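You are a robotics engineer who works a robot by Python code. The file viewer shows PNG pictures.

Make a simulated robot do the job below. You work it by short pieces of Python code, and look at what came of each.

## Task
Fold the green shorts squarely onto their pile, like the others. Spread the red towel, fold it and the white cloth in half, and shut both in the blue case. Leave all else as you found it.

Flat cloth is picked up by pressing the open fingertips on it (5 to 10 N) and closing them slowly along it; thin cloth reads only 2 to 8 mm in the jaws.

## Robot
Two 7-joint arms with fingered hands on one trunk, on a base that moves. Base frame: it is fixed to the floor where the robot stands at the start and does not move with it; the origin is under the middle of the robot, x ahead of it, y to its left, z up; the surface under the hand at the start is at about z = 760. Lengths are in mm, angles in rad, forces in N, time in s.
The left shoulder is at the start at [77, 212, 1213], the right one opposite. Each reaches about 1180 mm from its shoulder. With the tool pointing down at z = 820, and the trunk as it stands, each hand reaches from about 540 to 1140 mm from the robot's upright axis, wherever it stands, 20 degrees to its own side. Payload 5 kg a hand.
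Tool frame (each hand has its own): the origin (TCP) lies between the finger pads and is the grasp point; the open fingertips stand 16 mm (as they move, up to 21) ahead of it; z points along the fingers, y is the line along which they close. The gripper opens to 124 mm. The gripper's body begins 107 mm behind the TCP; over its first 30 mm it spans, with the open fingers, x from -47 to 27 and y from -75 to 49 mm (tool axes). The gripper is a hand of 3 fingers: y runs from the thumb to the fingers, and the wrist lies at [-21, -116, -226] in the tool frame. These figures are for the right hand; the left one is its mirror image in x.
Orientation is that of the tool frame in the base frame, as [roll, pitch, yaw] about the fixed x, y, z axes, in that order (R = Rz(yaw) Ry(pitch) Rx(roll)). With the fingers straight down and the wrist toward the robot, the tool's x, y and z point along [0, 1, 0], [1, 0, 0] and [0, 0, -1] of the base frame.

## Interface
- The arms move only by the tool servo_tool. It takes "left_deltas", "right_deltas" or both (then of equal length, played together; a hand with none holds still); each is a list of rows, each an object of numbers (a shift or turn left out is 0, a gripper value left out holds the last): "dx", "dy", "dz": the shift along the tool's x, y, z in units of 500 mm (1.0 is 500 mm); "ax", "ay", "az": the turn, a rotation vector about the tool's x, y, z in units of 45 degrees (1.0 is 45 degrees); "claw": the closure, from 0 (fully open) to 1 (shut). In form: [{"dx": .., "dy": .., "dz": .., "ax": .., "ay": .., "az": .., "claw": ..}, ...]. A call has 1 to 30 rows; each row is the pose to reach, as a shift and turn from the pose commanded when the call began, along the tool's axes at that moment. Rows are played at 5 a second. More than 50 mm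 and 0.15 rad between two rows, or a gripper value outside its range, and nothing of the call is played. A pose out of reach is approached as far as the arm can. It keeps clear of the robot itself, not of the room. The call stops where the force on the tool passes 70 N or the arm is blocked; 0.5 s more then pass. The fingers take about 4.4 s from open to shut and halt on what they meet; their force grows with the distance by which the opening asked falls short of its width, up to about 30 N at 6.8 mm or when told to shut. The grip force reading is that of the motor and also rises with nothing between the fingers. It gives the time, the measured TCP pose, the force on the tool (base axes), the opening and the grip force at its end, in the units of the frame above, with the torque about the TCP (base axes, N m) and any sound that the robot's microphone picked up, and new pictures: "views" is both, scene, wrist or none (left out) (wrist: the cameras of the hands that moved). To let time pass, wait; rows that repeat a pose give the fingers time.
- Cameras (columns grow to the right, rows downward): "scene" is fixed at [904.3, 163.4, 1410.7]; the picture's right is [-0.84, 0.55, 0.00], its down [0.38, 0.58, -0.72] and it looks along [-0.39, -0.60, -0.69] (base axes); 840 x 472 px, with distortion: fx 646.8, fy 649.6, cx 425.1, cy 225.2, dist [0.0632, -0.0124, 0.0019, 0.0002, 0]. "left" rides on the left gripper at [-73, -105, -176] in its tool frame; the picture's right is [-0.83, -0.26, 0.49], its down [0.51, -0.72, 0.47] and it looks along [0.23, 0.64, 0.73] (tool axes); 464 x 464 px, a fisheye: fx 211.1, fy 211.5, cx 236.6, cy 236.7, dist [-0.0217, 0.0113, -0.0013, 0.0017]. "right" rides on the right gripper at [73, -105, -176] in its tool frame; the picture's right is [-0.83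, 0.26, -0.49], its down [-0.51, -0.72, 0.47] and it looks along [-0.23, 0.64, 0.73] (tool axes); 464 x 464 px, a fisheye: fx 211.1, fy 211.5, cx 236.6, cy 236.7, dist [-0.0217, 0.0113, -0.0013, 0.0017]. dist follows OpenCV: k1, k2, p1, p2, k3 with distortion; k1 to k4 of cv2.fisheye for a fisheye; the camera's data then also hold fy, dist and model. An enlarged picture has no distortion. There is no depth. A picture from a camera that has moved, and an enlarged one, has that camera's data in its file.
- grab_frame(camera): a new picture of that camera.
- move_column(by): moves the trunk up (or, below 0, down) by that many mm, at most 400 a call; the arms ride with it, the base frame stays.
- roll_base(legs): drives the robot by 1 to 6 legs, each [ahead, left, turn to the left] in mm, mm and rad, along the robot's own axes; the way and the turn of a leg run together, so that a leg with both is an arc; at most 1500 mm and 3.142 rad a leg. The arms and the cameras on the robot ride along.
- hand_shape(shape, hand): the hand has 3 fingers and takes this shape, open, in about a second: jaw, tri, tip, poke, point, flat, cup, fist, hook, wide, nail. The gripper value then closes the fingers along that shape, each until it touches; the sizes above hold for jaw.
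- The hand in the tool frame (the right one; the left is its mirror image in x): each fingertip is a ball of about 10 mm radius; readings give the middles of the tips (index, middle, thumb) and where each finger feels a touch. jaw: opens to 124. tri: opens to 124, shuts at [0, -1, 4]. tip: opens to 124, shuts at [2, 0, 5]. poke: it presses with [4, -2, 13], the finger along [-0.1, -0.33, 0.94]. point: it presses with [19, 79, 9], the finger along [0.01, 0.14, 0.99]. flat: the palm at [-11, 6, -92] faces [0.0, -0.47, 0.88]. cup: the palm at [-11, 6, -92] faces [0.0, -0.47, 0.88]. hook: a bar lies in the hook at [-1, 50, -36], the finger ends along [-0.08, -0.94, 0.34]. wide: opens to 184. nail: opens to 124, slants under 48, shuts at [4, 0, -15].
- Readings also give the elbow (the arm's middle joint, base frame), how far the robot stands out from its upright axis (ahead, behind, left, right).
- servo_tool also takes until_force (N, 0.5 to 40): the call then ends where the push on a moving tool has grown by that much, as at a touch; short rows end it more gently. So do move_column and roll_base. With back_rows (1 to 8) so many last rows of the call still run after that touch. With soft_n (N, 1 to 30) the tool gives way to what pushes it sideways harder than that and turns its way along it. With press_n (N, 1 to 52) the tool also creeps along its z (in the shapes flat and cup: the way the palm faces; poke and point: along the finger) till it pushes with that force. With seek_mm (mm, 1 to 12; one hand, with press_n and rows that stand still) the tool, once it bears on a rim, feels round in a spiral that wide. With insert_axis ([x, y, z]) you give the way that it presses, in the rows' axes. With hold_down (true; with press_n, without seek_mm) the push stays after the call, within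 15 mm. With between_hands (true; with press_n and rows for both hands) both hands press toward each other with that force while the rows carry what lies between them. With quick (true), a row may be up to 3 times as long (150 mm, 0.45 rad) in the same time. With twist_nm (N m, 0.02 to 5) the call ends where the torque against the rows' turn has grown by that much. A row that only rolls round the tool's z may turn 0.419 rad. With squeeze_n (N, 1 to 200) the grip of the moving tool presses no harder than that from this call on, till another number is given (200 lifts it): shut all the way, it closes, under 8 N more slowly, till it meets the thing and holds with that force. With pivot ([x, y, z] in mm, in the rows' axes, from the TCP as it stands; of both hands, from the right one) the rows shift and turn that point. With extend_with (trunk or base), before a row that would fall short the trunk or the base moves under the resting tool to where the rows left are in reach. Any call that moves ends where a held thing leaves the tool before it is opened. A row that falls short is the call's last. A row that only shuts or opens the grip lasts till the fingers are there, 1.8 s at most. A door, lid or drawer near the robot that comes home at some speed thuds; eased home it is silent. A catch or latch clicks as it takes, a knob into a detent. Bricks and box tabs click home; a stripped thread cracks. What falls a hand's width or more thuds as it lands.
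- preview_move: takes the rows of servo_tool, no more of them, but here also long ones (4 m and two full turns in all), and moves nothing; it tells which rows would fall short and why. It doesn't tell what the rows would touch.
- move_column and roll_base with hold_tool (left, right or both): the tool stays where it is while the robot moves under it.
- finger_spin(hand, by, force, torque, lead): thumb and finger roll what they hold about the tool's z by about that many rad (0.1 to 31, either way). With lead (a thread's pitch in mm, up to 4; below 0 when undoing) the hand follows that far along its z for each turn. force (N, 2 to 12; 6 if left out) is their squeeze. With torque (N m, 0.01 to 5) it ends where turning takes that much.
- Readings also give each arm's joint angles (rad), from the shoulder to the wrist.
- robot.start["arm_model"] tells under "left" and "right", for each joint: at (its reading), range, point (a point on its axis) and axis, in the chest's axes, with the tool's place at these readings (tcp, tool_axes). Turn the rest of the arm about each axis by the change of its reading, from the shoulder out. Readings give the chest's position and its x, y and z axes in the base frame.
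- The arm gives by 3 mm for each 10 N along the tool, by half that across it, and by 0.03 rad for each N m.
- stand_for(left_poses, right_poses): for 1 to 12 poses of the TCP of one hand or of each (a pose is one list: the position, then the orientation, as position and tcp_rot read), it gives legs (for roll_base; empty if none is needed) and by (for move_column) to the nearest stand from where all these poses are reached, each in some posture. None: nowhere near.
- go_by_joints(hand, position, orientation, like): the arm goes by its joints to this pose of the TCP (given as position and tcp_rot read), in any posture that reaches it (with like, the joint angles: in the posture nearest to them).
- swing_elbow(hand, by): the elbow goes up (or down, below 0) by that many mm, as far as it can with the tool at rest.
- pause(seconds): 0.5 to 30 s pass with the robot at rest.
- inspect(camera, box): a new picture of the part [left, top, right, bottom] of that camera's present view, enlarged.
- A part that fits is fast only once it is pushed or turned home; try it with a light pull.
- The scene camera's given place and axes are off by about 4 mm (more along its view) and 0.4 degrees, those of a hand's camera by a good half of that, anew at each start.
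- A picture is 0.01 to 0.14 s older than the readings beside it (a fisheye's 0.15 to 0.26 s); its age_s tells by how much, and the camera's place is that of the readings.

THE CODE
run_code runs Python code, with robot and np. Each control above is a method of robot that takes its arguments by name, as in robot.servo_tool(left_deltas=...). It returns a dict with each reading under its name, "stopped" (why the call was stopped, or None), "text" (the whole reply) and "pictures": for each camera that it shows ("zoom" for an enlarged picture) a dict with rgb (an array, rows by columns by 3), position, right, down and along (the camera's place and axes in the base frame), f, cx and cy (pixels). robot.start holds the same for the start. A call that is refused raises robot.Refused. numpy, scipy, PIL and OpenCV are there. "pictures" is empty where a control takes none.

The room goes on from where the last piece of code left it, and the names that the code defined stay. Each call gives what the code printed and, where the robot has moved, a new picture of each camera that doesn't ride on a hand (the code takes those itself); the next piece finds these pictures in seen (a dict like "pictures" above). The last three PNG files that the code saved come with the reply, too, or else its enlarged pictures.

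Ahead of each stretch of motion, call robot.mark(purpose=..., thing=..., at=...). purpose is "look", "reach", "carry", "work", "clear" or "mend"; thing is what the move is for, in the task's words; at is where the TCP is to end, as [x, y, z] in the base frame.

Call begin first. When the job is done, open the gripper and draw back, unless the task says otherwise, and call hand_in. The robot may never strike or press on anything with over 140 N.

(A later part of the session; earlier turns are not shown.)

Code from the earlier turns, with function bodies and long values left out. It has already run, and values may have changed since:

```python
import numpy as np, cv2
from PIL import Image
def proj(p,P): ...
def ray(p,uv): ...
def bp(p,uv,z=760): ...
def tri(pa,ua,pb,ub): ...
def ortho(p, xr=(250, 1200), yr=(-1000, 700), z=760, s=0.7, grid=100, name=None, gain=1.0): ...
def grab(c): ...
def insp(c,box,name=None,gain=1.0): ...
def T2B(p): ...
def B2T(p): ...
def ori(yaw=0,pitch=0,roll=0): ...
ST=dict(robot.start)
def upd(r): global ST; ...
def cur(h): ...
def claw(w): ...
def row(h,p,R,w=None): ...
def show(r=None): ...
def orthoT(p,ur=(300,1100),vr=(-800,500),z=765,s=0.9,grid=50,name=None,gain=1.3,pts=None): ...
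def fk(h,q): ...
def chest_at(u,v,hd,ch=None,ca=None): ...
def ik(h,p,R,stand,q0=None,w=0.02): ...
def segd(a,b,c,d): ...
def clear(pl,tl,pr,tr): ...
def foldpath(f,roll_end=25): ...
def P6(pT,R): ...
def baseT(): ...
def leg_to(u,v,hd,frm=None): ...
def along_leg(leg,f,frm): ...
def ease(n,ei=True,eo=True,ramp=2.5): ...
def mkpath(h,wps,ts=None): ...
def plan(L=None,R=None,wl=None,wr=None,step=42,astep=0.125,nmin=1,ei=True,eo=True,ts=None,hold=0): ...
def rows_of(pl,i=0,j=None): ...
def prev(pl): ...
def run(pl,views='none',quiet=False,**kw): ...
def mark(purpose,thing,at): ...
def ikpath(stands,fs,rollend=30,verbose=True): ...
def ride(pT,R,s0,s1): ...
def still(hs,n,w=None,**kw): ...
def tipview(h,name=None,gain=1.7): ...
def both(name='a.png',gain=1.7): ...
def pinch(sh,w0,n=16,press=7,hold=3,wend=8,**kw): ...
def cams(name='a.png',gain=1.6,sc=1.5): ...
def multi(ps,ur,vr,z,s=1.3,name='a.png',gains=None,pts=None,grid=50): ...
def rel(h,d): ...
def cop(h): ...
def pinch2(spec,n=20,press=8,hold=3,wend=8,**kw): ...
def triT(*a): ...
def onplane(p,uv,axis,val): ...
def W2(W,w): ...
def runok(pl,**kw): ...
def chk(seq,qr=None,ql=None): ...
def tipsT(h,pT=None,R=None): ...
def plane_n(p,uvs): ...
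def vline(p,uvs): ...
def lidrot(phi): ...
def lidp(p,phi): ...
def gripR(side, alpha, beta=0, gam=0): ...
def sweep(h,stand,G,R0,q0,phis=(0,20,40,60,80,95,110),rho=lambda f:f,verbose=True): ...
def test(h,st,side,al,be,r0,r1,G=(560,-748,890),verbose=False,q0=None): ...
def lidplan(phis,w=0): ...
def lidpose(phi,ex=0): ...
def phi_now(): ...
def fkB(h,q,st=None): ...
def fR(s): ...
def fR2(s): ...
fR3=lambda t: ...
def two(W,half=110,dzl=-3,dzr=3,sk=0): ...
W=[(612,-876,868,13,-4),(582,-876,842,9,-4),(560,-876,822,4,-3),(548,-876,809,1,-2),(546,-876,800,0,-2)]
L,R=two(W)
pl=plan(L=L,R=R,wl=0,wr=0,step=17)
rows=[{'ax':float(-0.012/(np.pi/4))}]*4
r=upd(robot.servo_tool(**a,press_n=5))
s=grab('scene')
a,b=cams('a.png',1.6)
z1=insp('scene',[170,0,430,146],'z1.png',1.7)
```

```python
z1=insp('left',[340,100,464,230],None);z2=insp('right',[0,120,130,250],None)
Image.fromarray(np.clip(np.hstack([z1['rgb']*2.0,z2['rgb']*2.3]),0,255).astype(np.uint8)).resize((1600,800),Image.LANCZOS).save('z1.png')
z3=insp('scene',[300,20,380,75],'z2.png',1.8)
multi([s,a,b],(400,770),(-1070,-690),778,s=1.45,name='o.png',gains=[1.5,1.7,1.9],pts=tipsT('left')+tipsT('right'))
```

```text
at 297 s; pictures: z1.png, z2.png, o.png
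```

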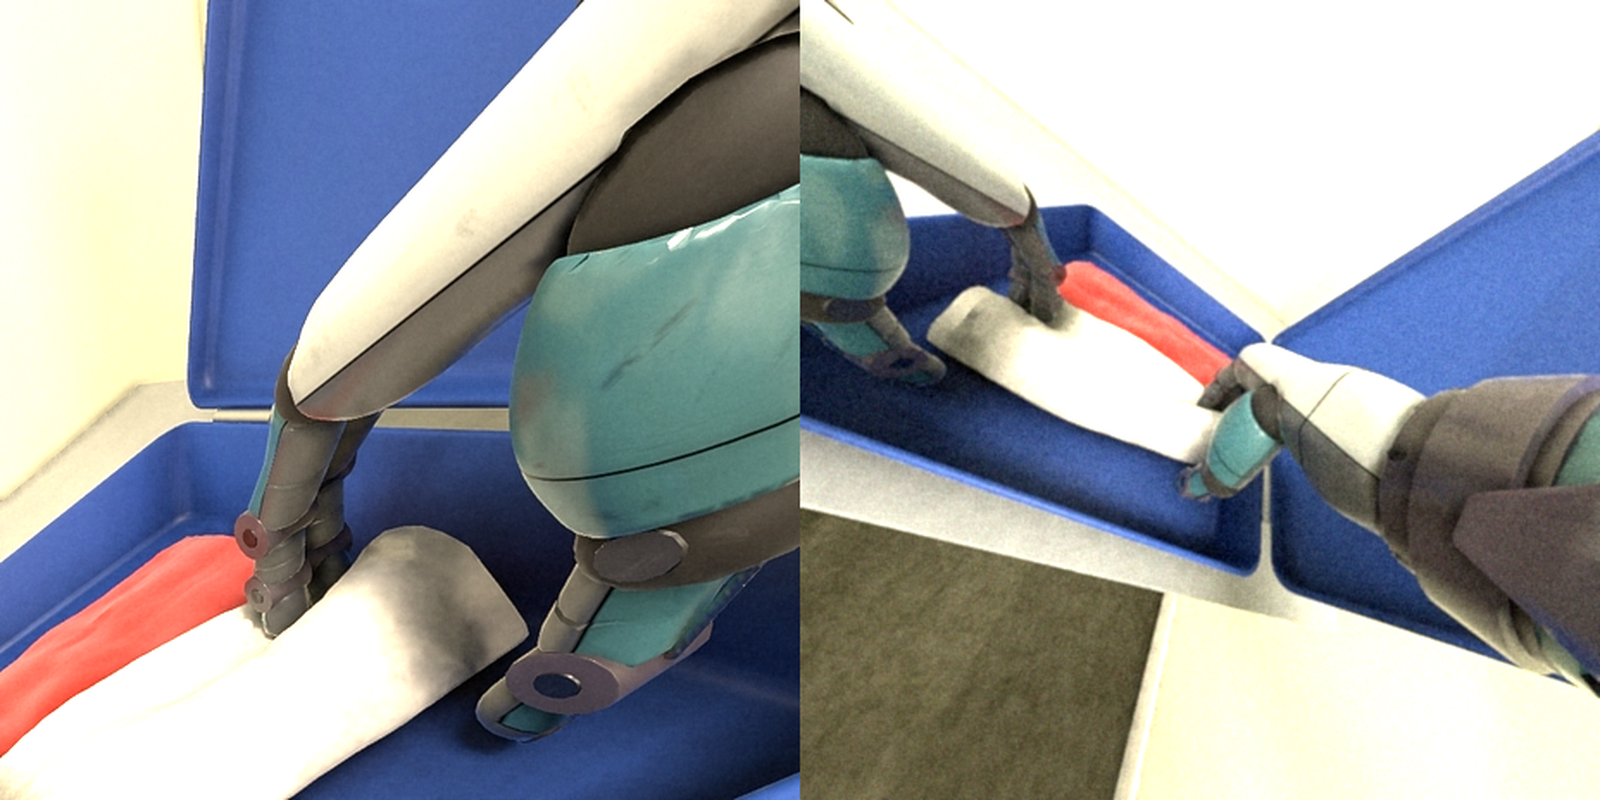

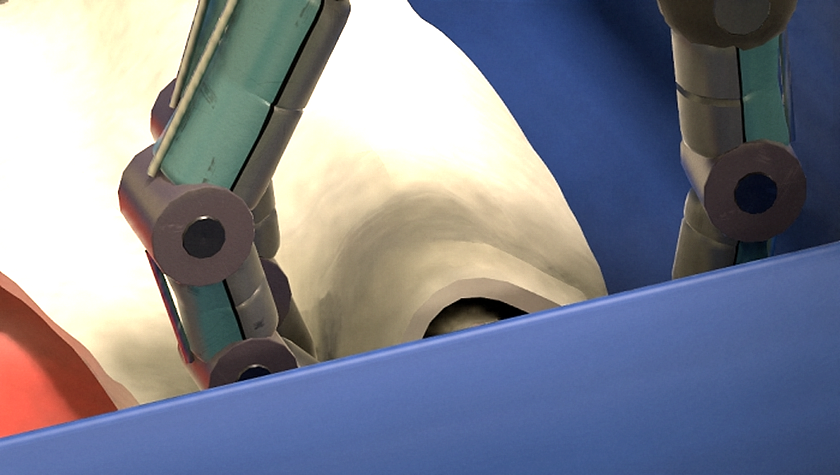

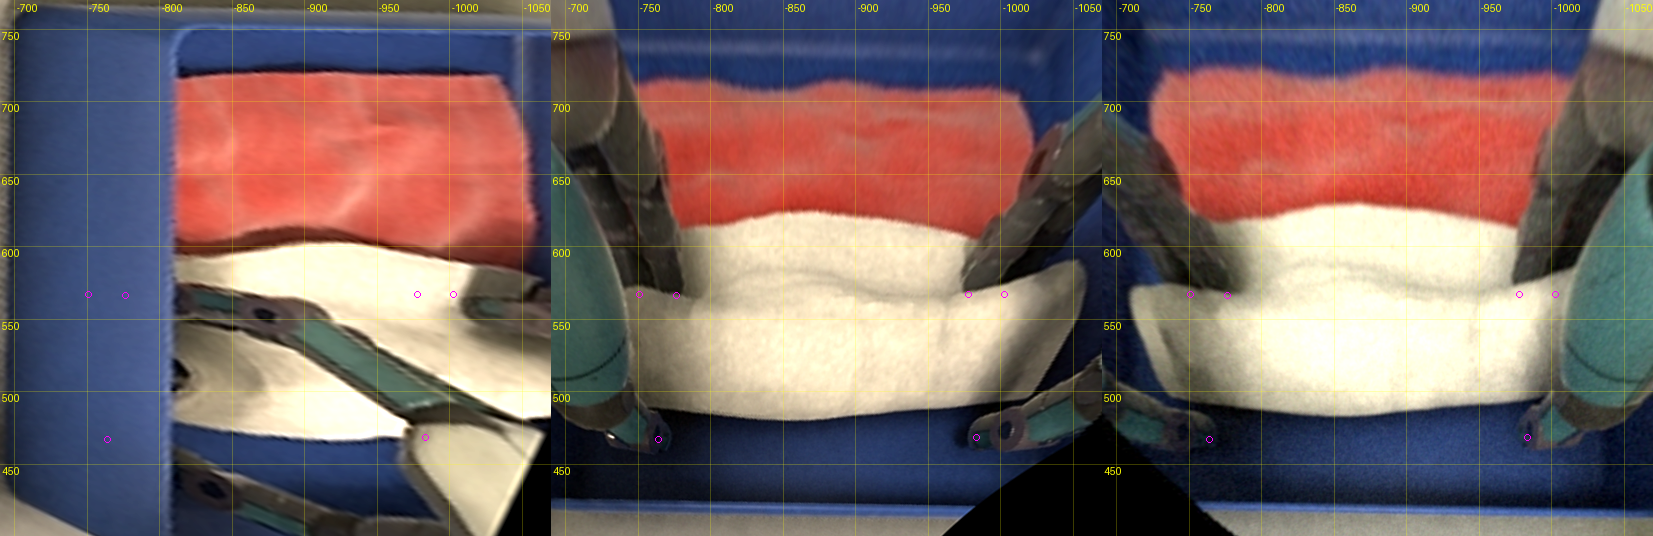

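```python
mark('clear','red towel and white cloth',[520,-975,880])
pl=plan(L=[([516,-765,845],ori(-2,0)),([520,-735,880],ori(-2,0)),([535,-650,895],ori(-2,0))],R=[([517,-985,850],ori(-2,0)),([519,-983,875],ori(-2,0)),([520,-980,885],ori(-2,0))],wl=60,wr=60,step=30,ts=[.33,.6,1])
pl={h:[(p,R,78 if i<3 else 60) for i,(p,R,w) in enumerate(v)] for h,v in pl.items()}
r=runok(pl)
s=grab('scene');a,b=cams('a.png',1.6)
multi([s,a,b],(400,770),(-1070,-690),776,s=1.45,name='o.png',gains=[1.5,1.6,1.8])
z3=insp('scene',[190,0,410,100],'z2.png',1.5)
```

```text
left T [ 536.6 -650.   892.9] z [-0.01 -0.   -1.  ] y [ 1.   -0.03 -0.01] F [0.4, 0.0, -0.2] w 59.0 g 0.1 q [ 1.24  0.34 -0.78  2.    0.18 -2.01  1.15] el [ 388.4 -246.5  889.9]
right T [ 520.4 -981.   883.4] z [-0.    0.01 -1.  ] y [ 1.   -0.04 -0.  ] F [0.2, -0.3, 0.4] w 59.4 g 0.0 q [ 1.46  0.85 -0.9   1.65  1.05 -1.14  0.24] el [  -30.  -1045.   1036.9]
t 299.6 base T [-123.3 -388.6] -25.2 chest [ -70.1 -415.1 1224.5]
  > left joints allow a turn about the tool's z of: [4.538, 0.0]
  > right joints allow a turn about the tool's z of: [2.793, -2.967]
at 300 s; pictures: scene, a.png, o.png, z2.png
```

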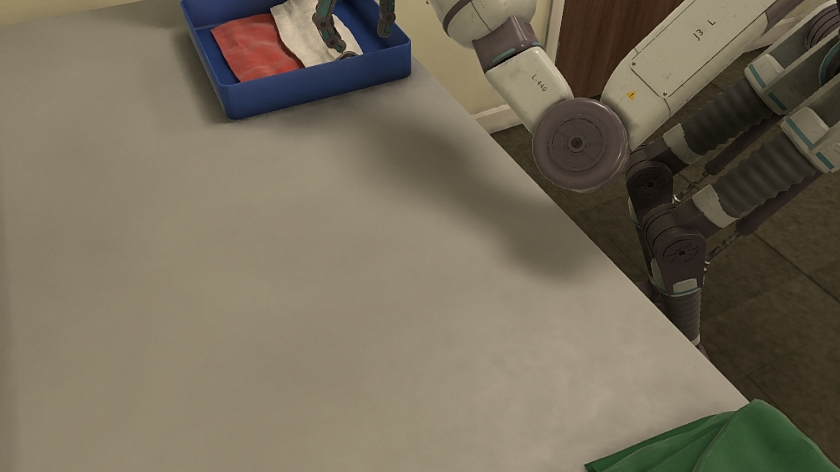

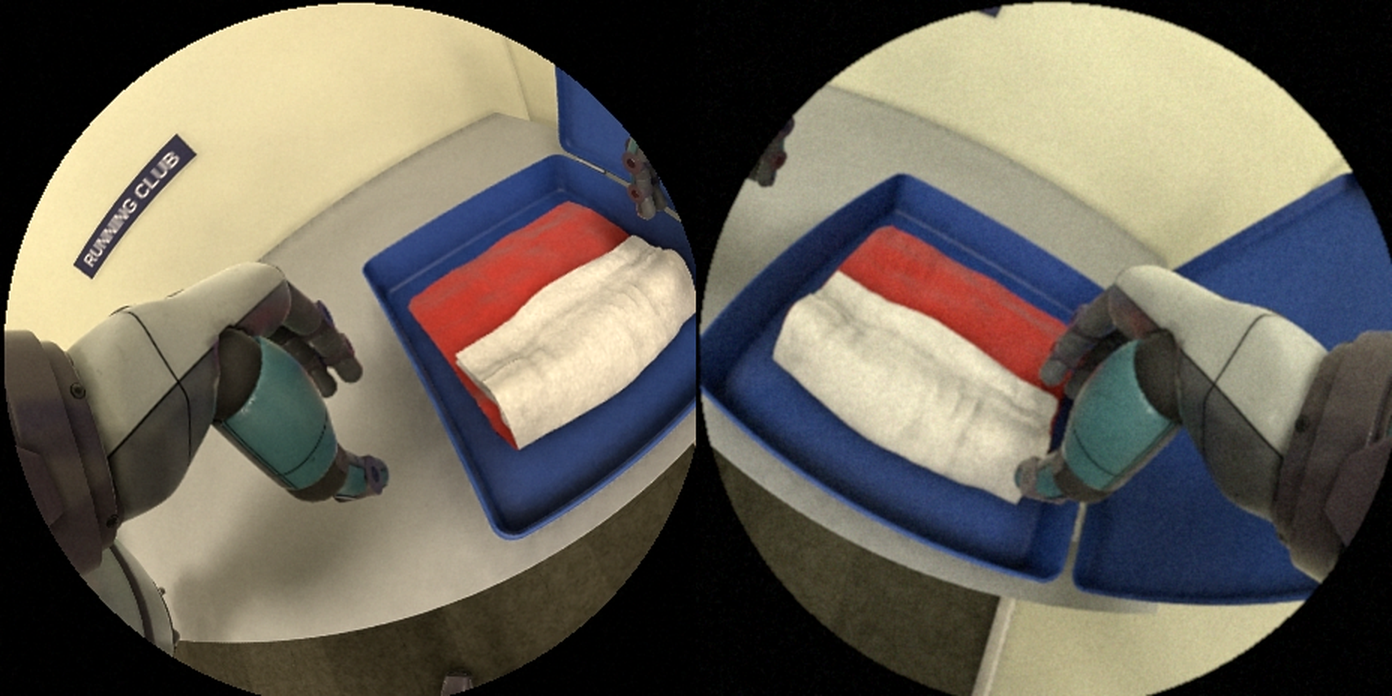

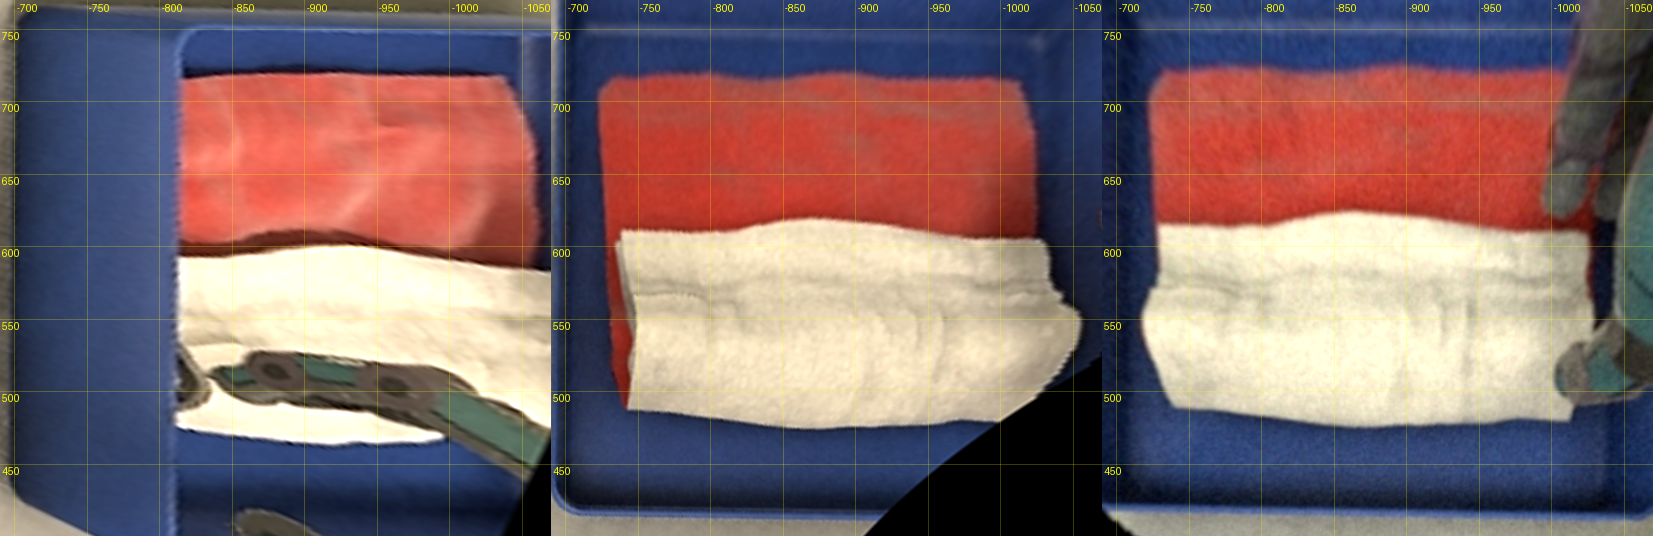

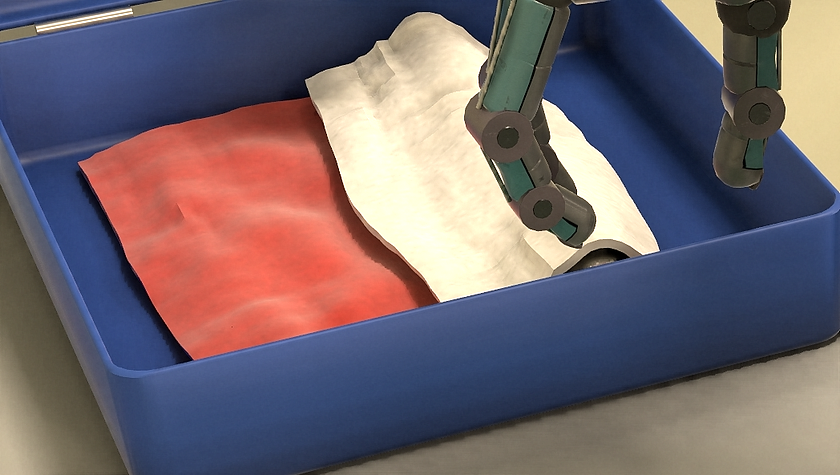

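```python
z1=insp('left',[295,225,370,305],None)
Image.fromarray(np.clip(z1['rgb']*1.9,0,255).astype(np.uint8)).resize((928,928),Image.LANCZOS).save('z1.png')
z2=insp('right',[185,250,255,345],None)
Image.fromarray(np.clip(z2['rgb']*2.1,0,255).astype(np.uint8)).resize((928,928),Image.LANCZOS).save('z2.png')
```

```text
at 300 s; pictures: z1.png, z2.png
```

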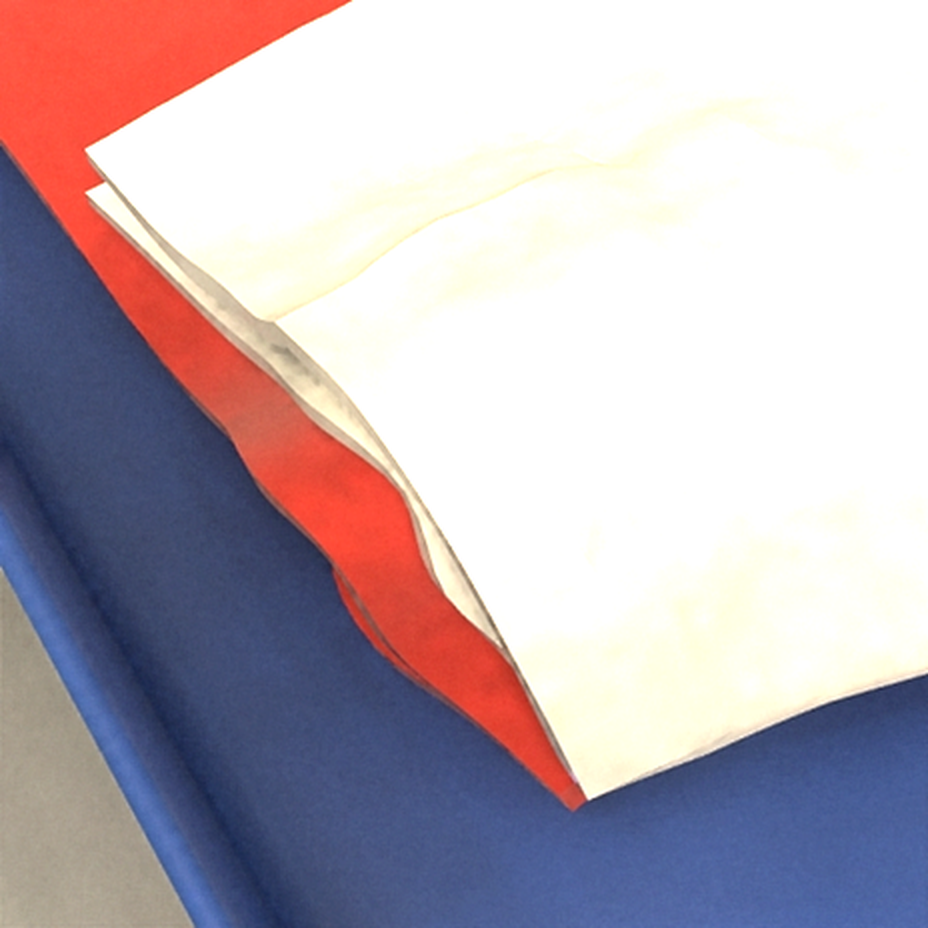

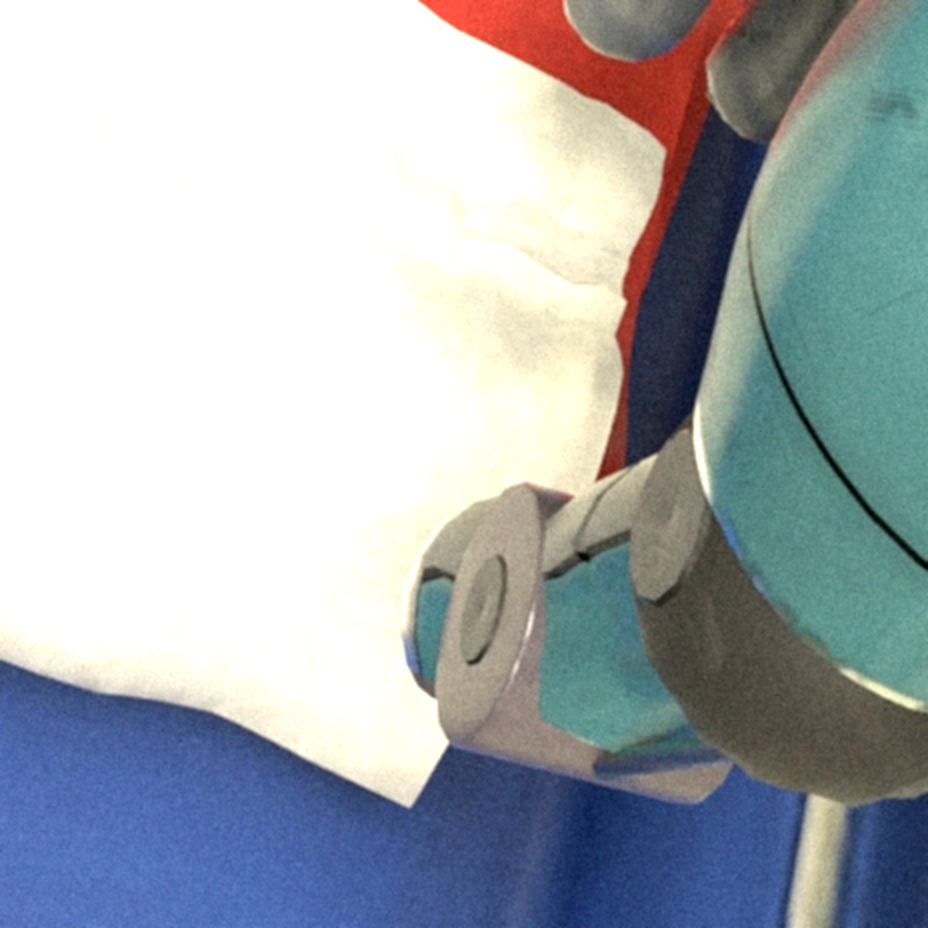

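```python
M0={h:(np.array(ST[h+'_force']),np.array(ST[h+'_moment'])) for h in('left','right')}
def cop2(h):
    p,R=cur(h);F=R.T@(np.array(ST[h+'_force'])-M0[h][0]);M=R.T@(np.array(ST[h+'_moment'])-M0[h][1])*1000
    z=15;return np.round([(z*F[0]-M[1])/F[2],(M[0]+z*F[1])/F[2]],1),np.round(F,1)
mark('mend','red towel and white cloth',[538,-991,802])
pl=plan(L=[([540,-735,878],ori(-3,2)),([540,-763,842],ori(-3,2)),([540,-764,797],ori(-3,2))],R=[([532,-987,872],ori(-2,2)),([537,-991,850],ori(-2,2)),([537,-991,807],ori(-2,2))],wl=61,wr=65,step=30,ts=[.42,.66,1])
r=runok(pl,quiet=True)
r=upd(robot.servo_tool(left_deltas=[{'dz':0.0}]*5,right_deltas=[{'dz':0.0}]*5,press_n=7));show(r)
print(cop2('left'),cop2('right'))
s=grab('scene');a,b=cams('a.png',1.5)
multi([a,b],(400,770),(-1070,-690),780,s=1.8,name='o.png',gains=[1.4,1.6],pts=tipsT('left')+tipsT('right'))
```

```text
left T [ 539.5 -763.9  788.6] z [ 0.03 -0.   -1.  ] y [ 1.   -0.05  0.03] F [0.7, 0.4, 4.2] w 60.7 g 0.1 q [ 1.23  0.19 -0.94  1.69  0.03 -1.78  1.23] el [ 361.3 -318.   871.9]
right T [ 536.7 -990.8  796.8] z [ 0.03 -0.01 -1.  ] y [ 1.   -0.03  0.03] F [-0.4, -0.7, 3.4] w 64.3 g 0.1 q [ 1.38  0.81 -0.94  1.54  0.99 -0.97  0.19] el [  -28.4 -1029.9  1003.9]
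t 303.2 base T [-123.3 -388.5] -25.2 chest [ -70.7 -414.7 1223.9]
  > left_mean force: [0.48, 0.25, 2.28]
  > right_mean force: [-0.02, -0.43, 1.75]
  > left joints allow a turn about the tool's z of: [4.363, -0.349]
  > right joints allow a turn about the tool's z of: [1.396, -2.793]
(array([ 5.7, -0.2]), array([ 0.4,  0.4, -4.4])) (array([-19.7,  38.7]), array([-0.5, -0.4, -3. ]))
at 303 s; pictures: scene, a.png, o.png
```

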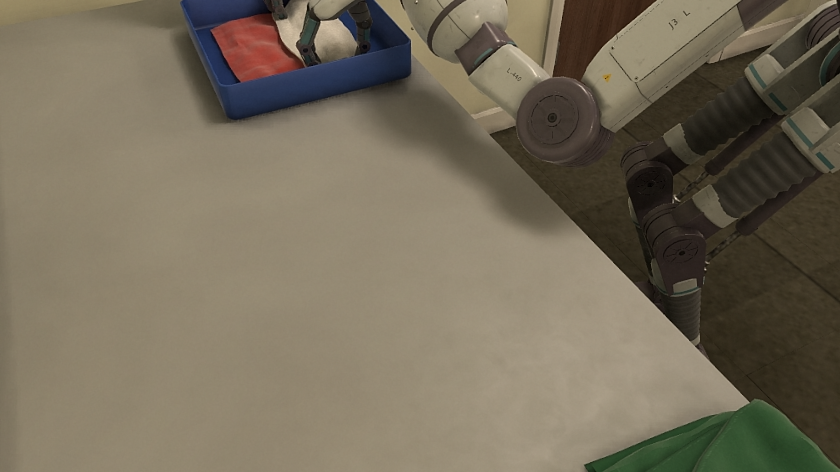

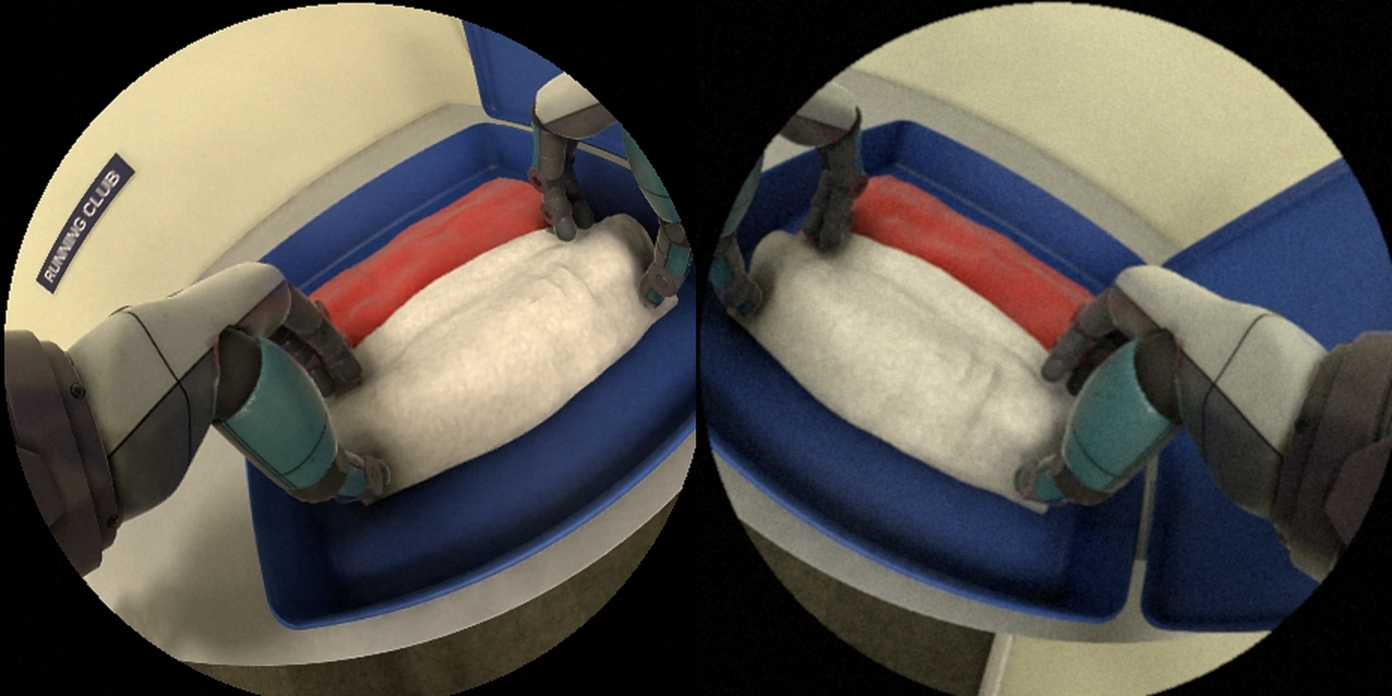

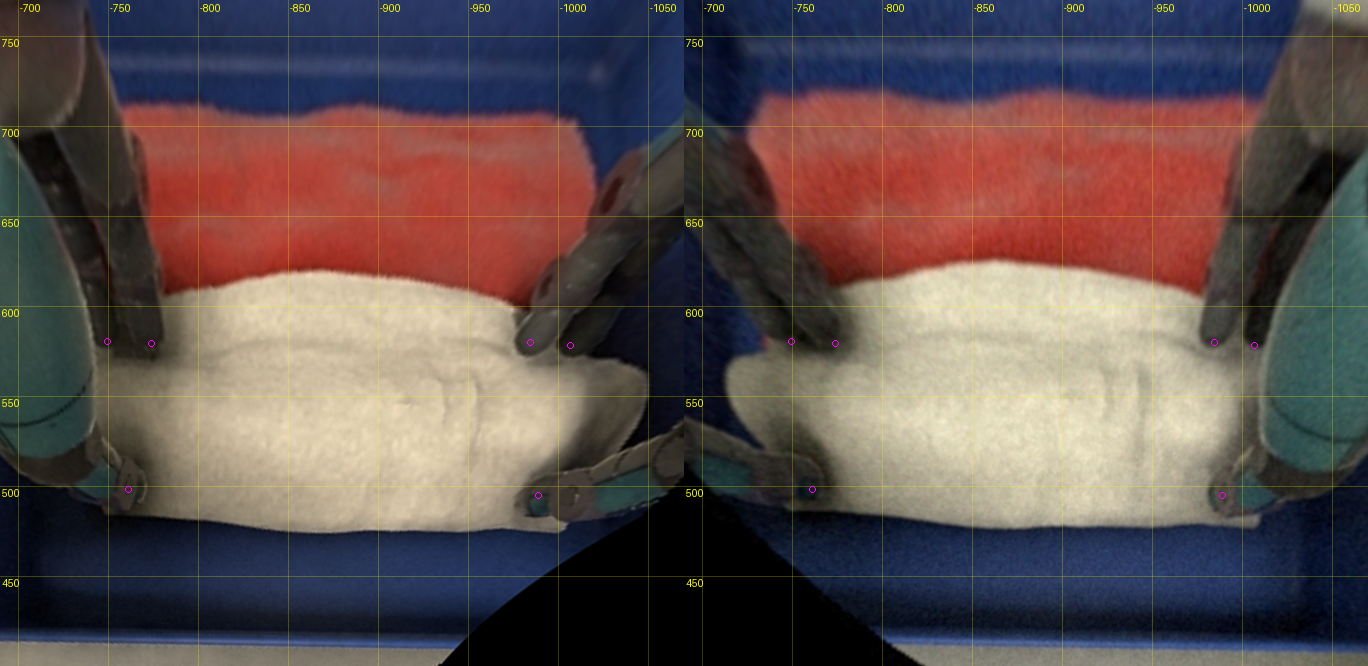

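```python
a={}
for h,ax,dw in(('left',0.0,23),('right',-0.05,22)):
    w0=ST[h+'_width'];rr=[]
    for k in range(1,13):
        f=np.clip((k-4)/7,0,1);w=w0+dw*f
        d={'dy':float(-(w-w0)/2/500),'ax':float(ax*min(1,k/2)/(np.pi/4))}
        if f>0:d['claw']=claw(w)
        rr.append(d)
    a[h+'_deltas']=rr
r=upd(robot.servo_tool(**a,press_n=7));show(r)
print(cop2('left'),cop2('right'))
s=grab('scene');a,b=cams('a.png',1.5)
multi([a,b],(400,770),(-1070,-690),780,s=1.8,name='o.png',gains=[1.4,1.6],pts=tipsT('left')+tipsT('right'))
z3=insp('scene',[190,0,410,100],'z2.png',1.4)
```

```text
left T [ 528.8 -763.3  784.3] z [ 0.05 -0.01 -1.  ] y [ 1.   -0.05  0.05] F [-0.1, -1.0, 6.4] w 85.7 g 0.1 q [ 1.22  0.18 -0.95  1.71  0.01 -1.79  1.24] el [ 356.1 -316.7  866. ]
right T [ 528.1 -989.7  791.8] z [ 0.09 -0.   -1.  ] y [ 1.   -0.03  0.09] F [1.7, -0.2, 5.3] w 82.1 g 7.5 q [ 1.33  0.84 -0.92  1.58  0.96 -0.9   0.2 ] el [  -49.6 -1032.1   999. ]
t 306.1 base T [-123.2 -388.5] -25.2 chest [ -70.8 -414.5 1223.9]
  > left joints allow a turn about the tool's z of: [4.363, -0.349]
  > right joints allow a turn about the tool's z of: [1.396, -2.967]
(array([10.7, 50.8]), array([-1.1, -0. , -6.6])) (array([-12.4,  36. ]), array([ 0.3,  1.9, -4.7]))
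at 307 s; pictures: scene, a.png, o.png, z2.png
```

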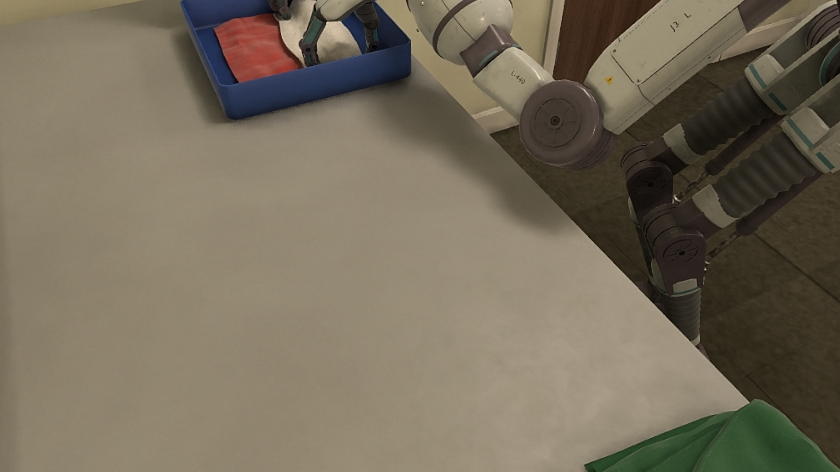

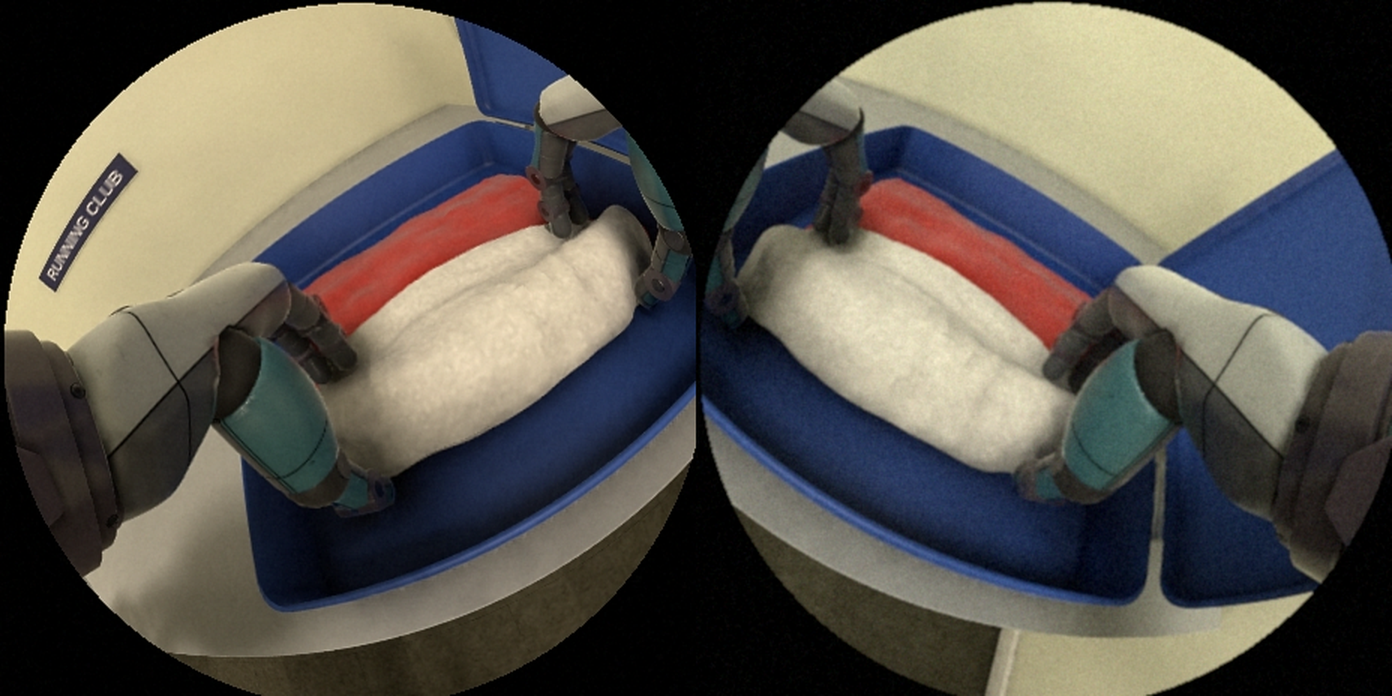

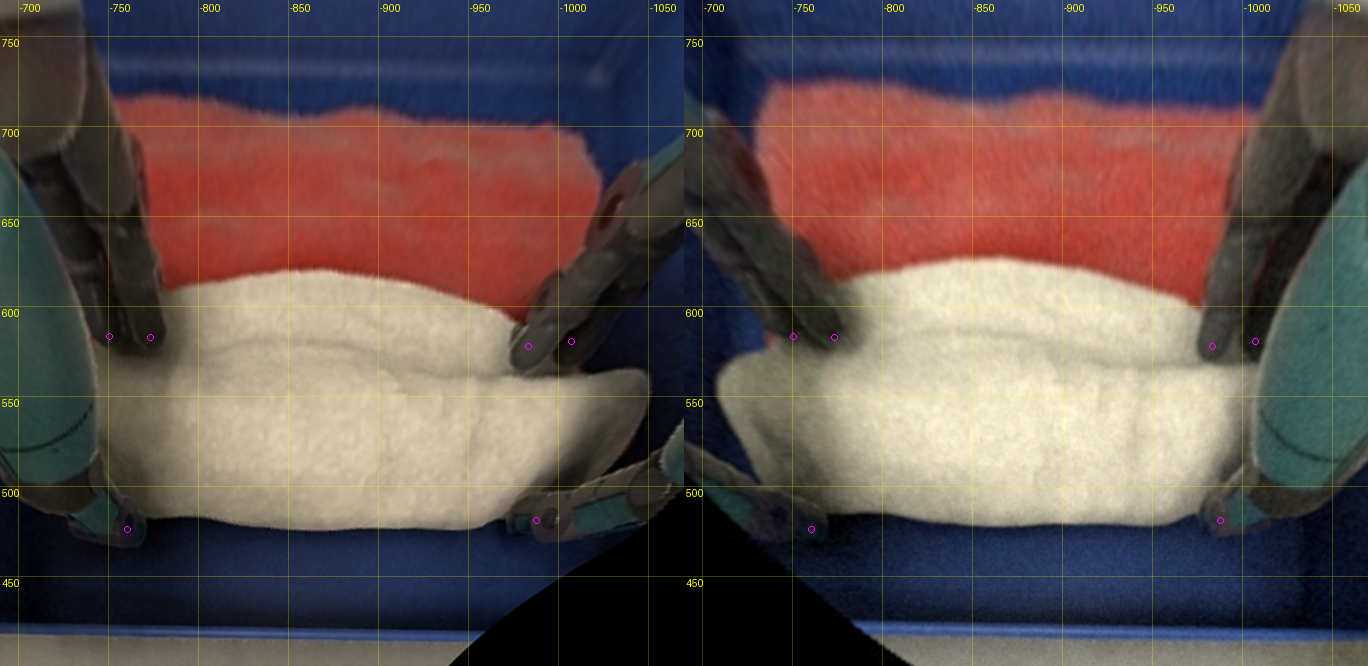

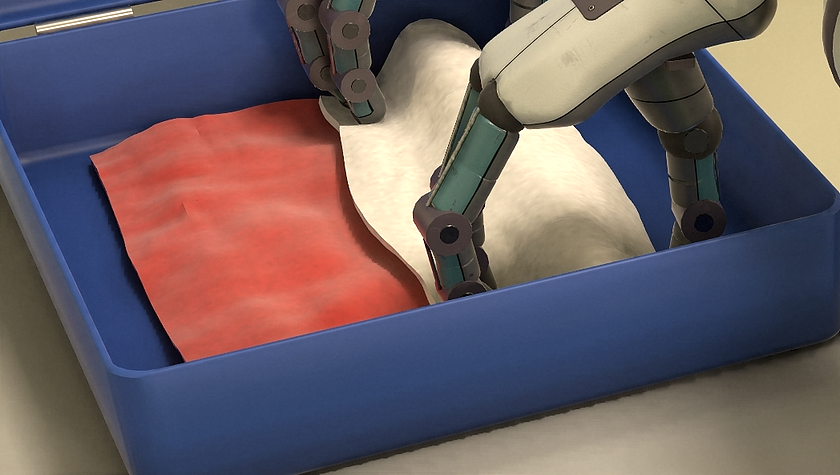

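```python
mark('mend','red towel and white cloth',[596,-990,850])
pl=plan(L=[([528,-763,830],ori(-3,3)),([550,-765,852],ori(-3,3)),([596,-766,850],ori(-3,3))],R=[([528,-990,838],ori(-2,4)),([550,-989,859],ori(-2,4)),([596,-988,857],ori(-2,3))],wl=0,wr=0,step=22,ts=[.36,.62,1])
pl={h:[(p,R,ST[h+'_width'] if i<3 else 0) for i,(p,R,w) in enumerate(v)] for h,v in pl.items()}
r=runok(pl)
s=grab('scene');a,b=cams('a.png',1.5)
multi([a,b],(400,770),(-1070,-690),780,s=1.8,name='o.png',gains=[1.4,1.6],pts=tipsT('left')+tipsT('right'))
z3=insp('scene',[190,0,410,100],'z2.png',1.4)
```

```text
left T [ 596.5 -766.4  846. ] z [ 0.04 -0.   -1.  ] y [ 1.   -0.05  0.04] F [0.3, 0.1, -0.1] w 48.3 g 0.0 q [ 1.32  0.18 -0.86  1.62  0.09 -1.78  1.15] el [ 389.3 -335.2  905.9]
right T [ 595.1 -988.9  853. ] z [ 0.05 -0.   -1.  ] y [ 1.   -0.03  0.05] F [0.2, -0.1, 0.3] w 45.8 g 0.0 q [ 1.48  0.71 -0.92  1.43  1.   -1.04  0.15] el [   28.1 -1016.3  1018.9]
t 308.9 base T [-123.3 -388.5] -25.2 chest [ -70.  -415.1 1224. ]
  > left joints allow a turn about the tool's z of: [4.189, -0.349]
  > right joints allow a turn about the tool's z of: [1.222, -1.745]
at 310 s; pictures: scene, a.png, o.png, z2.png
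```

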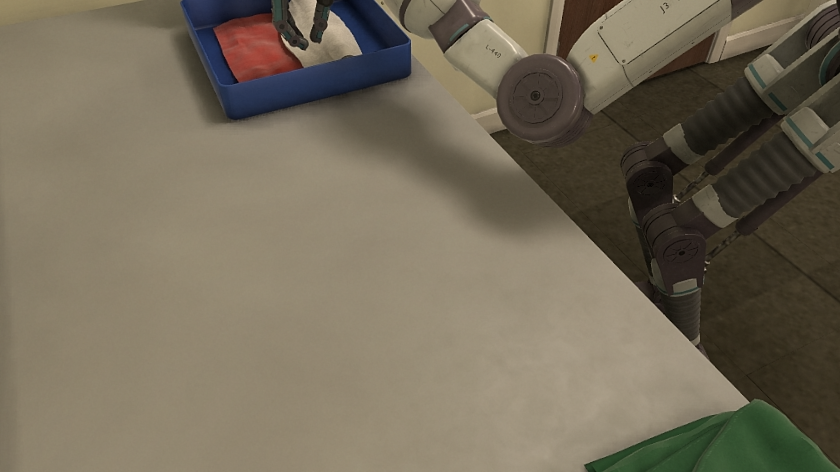

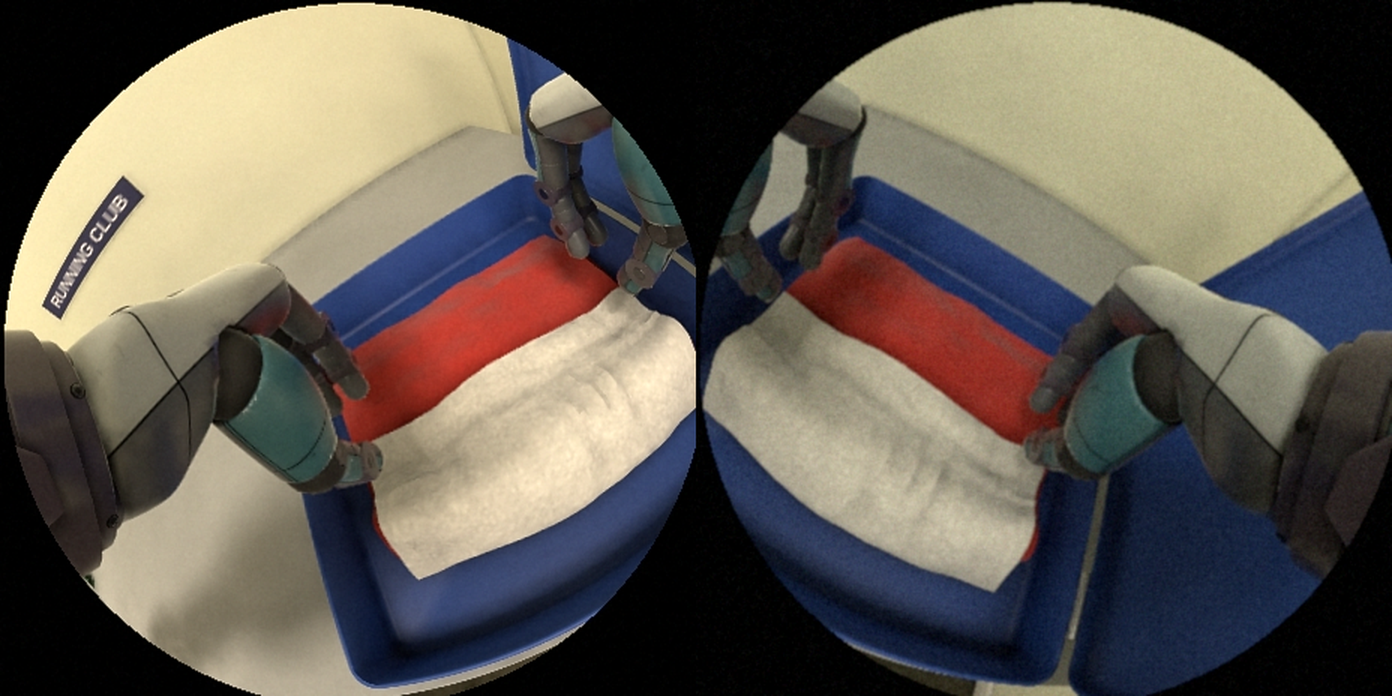

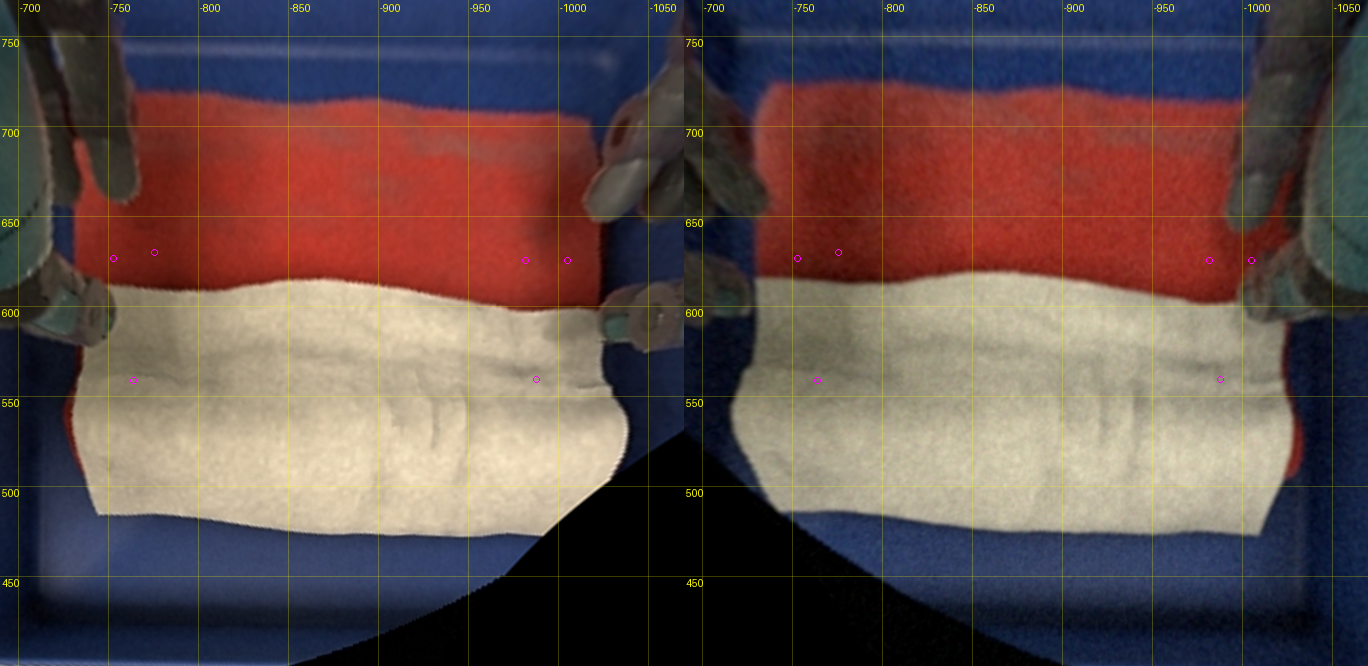

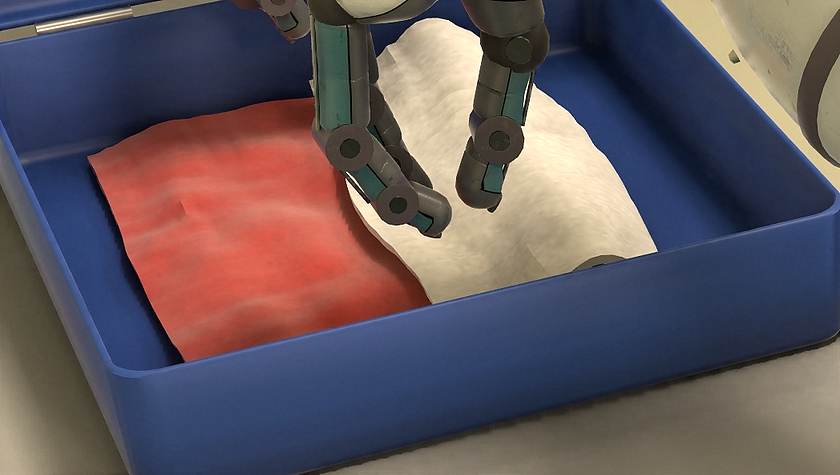

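```python
z1=insp('left',[235,305,315,395],None);z2=insp('right',[175,305,255,400],None)
Image.fromarray(np.clip(np.hstack([z1['rgb']*1.5,z2['rgb']*1.8]),0,255).astype(np.uint8)).resize((1700,850),Image.LANCZOS).save('z1.png')
print(ST['left_width'],ST['right_width'])
```

```text
48.3 45.8
at 310 s; pictures: z1.png
```

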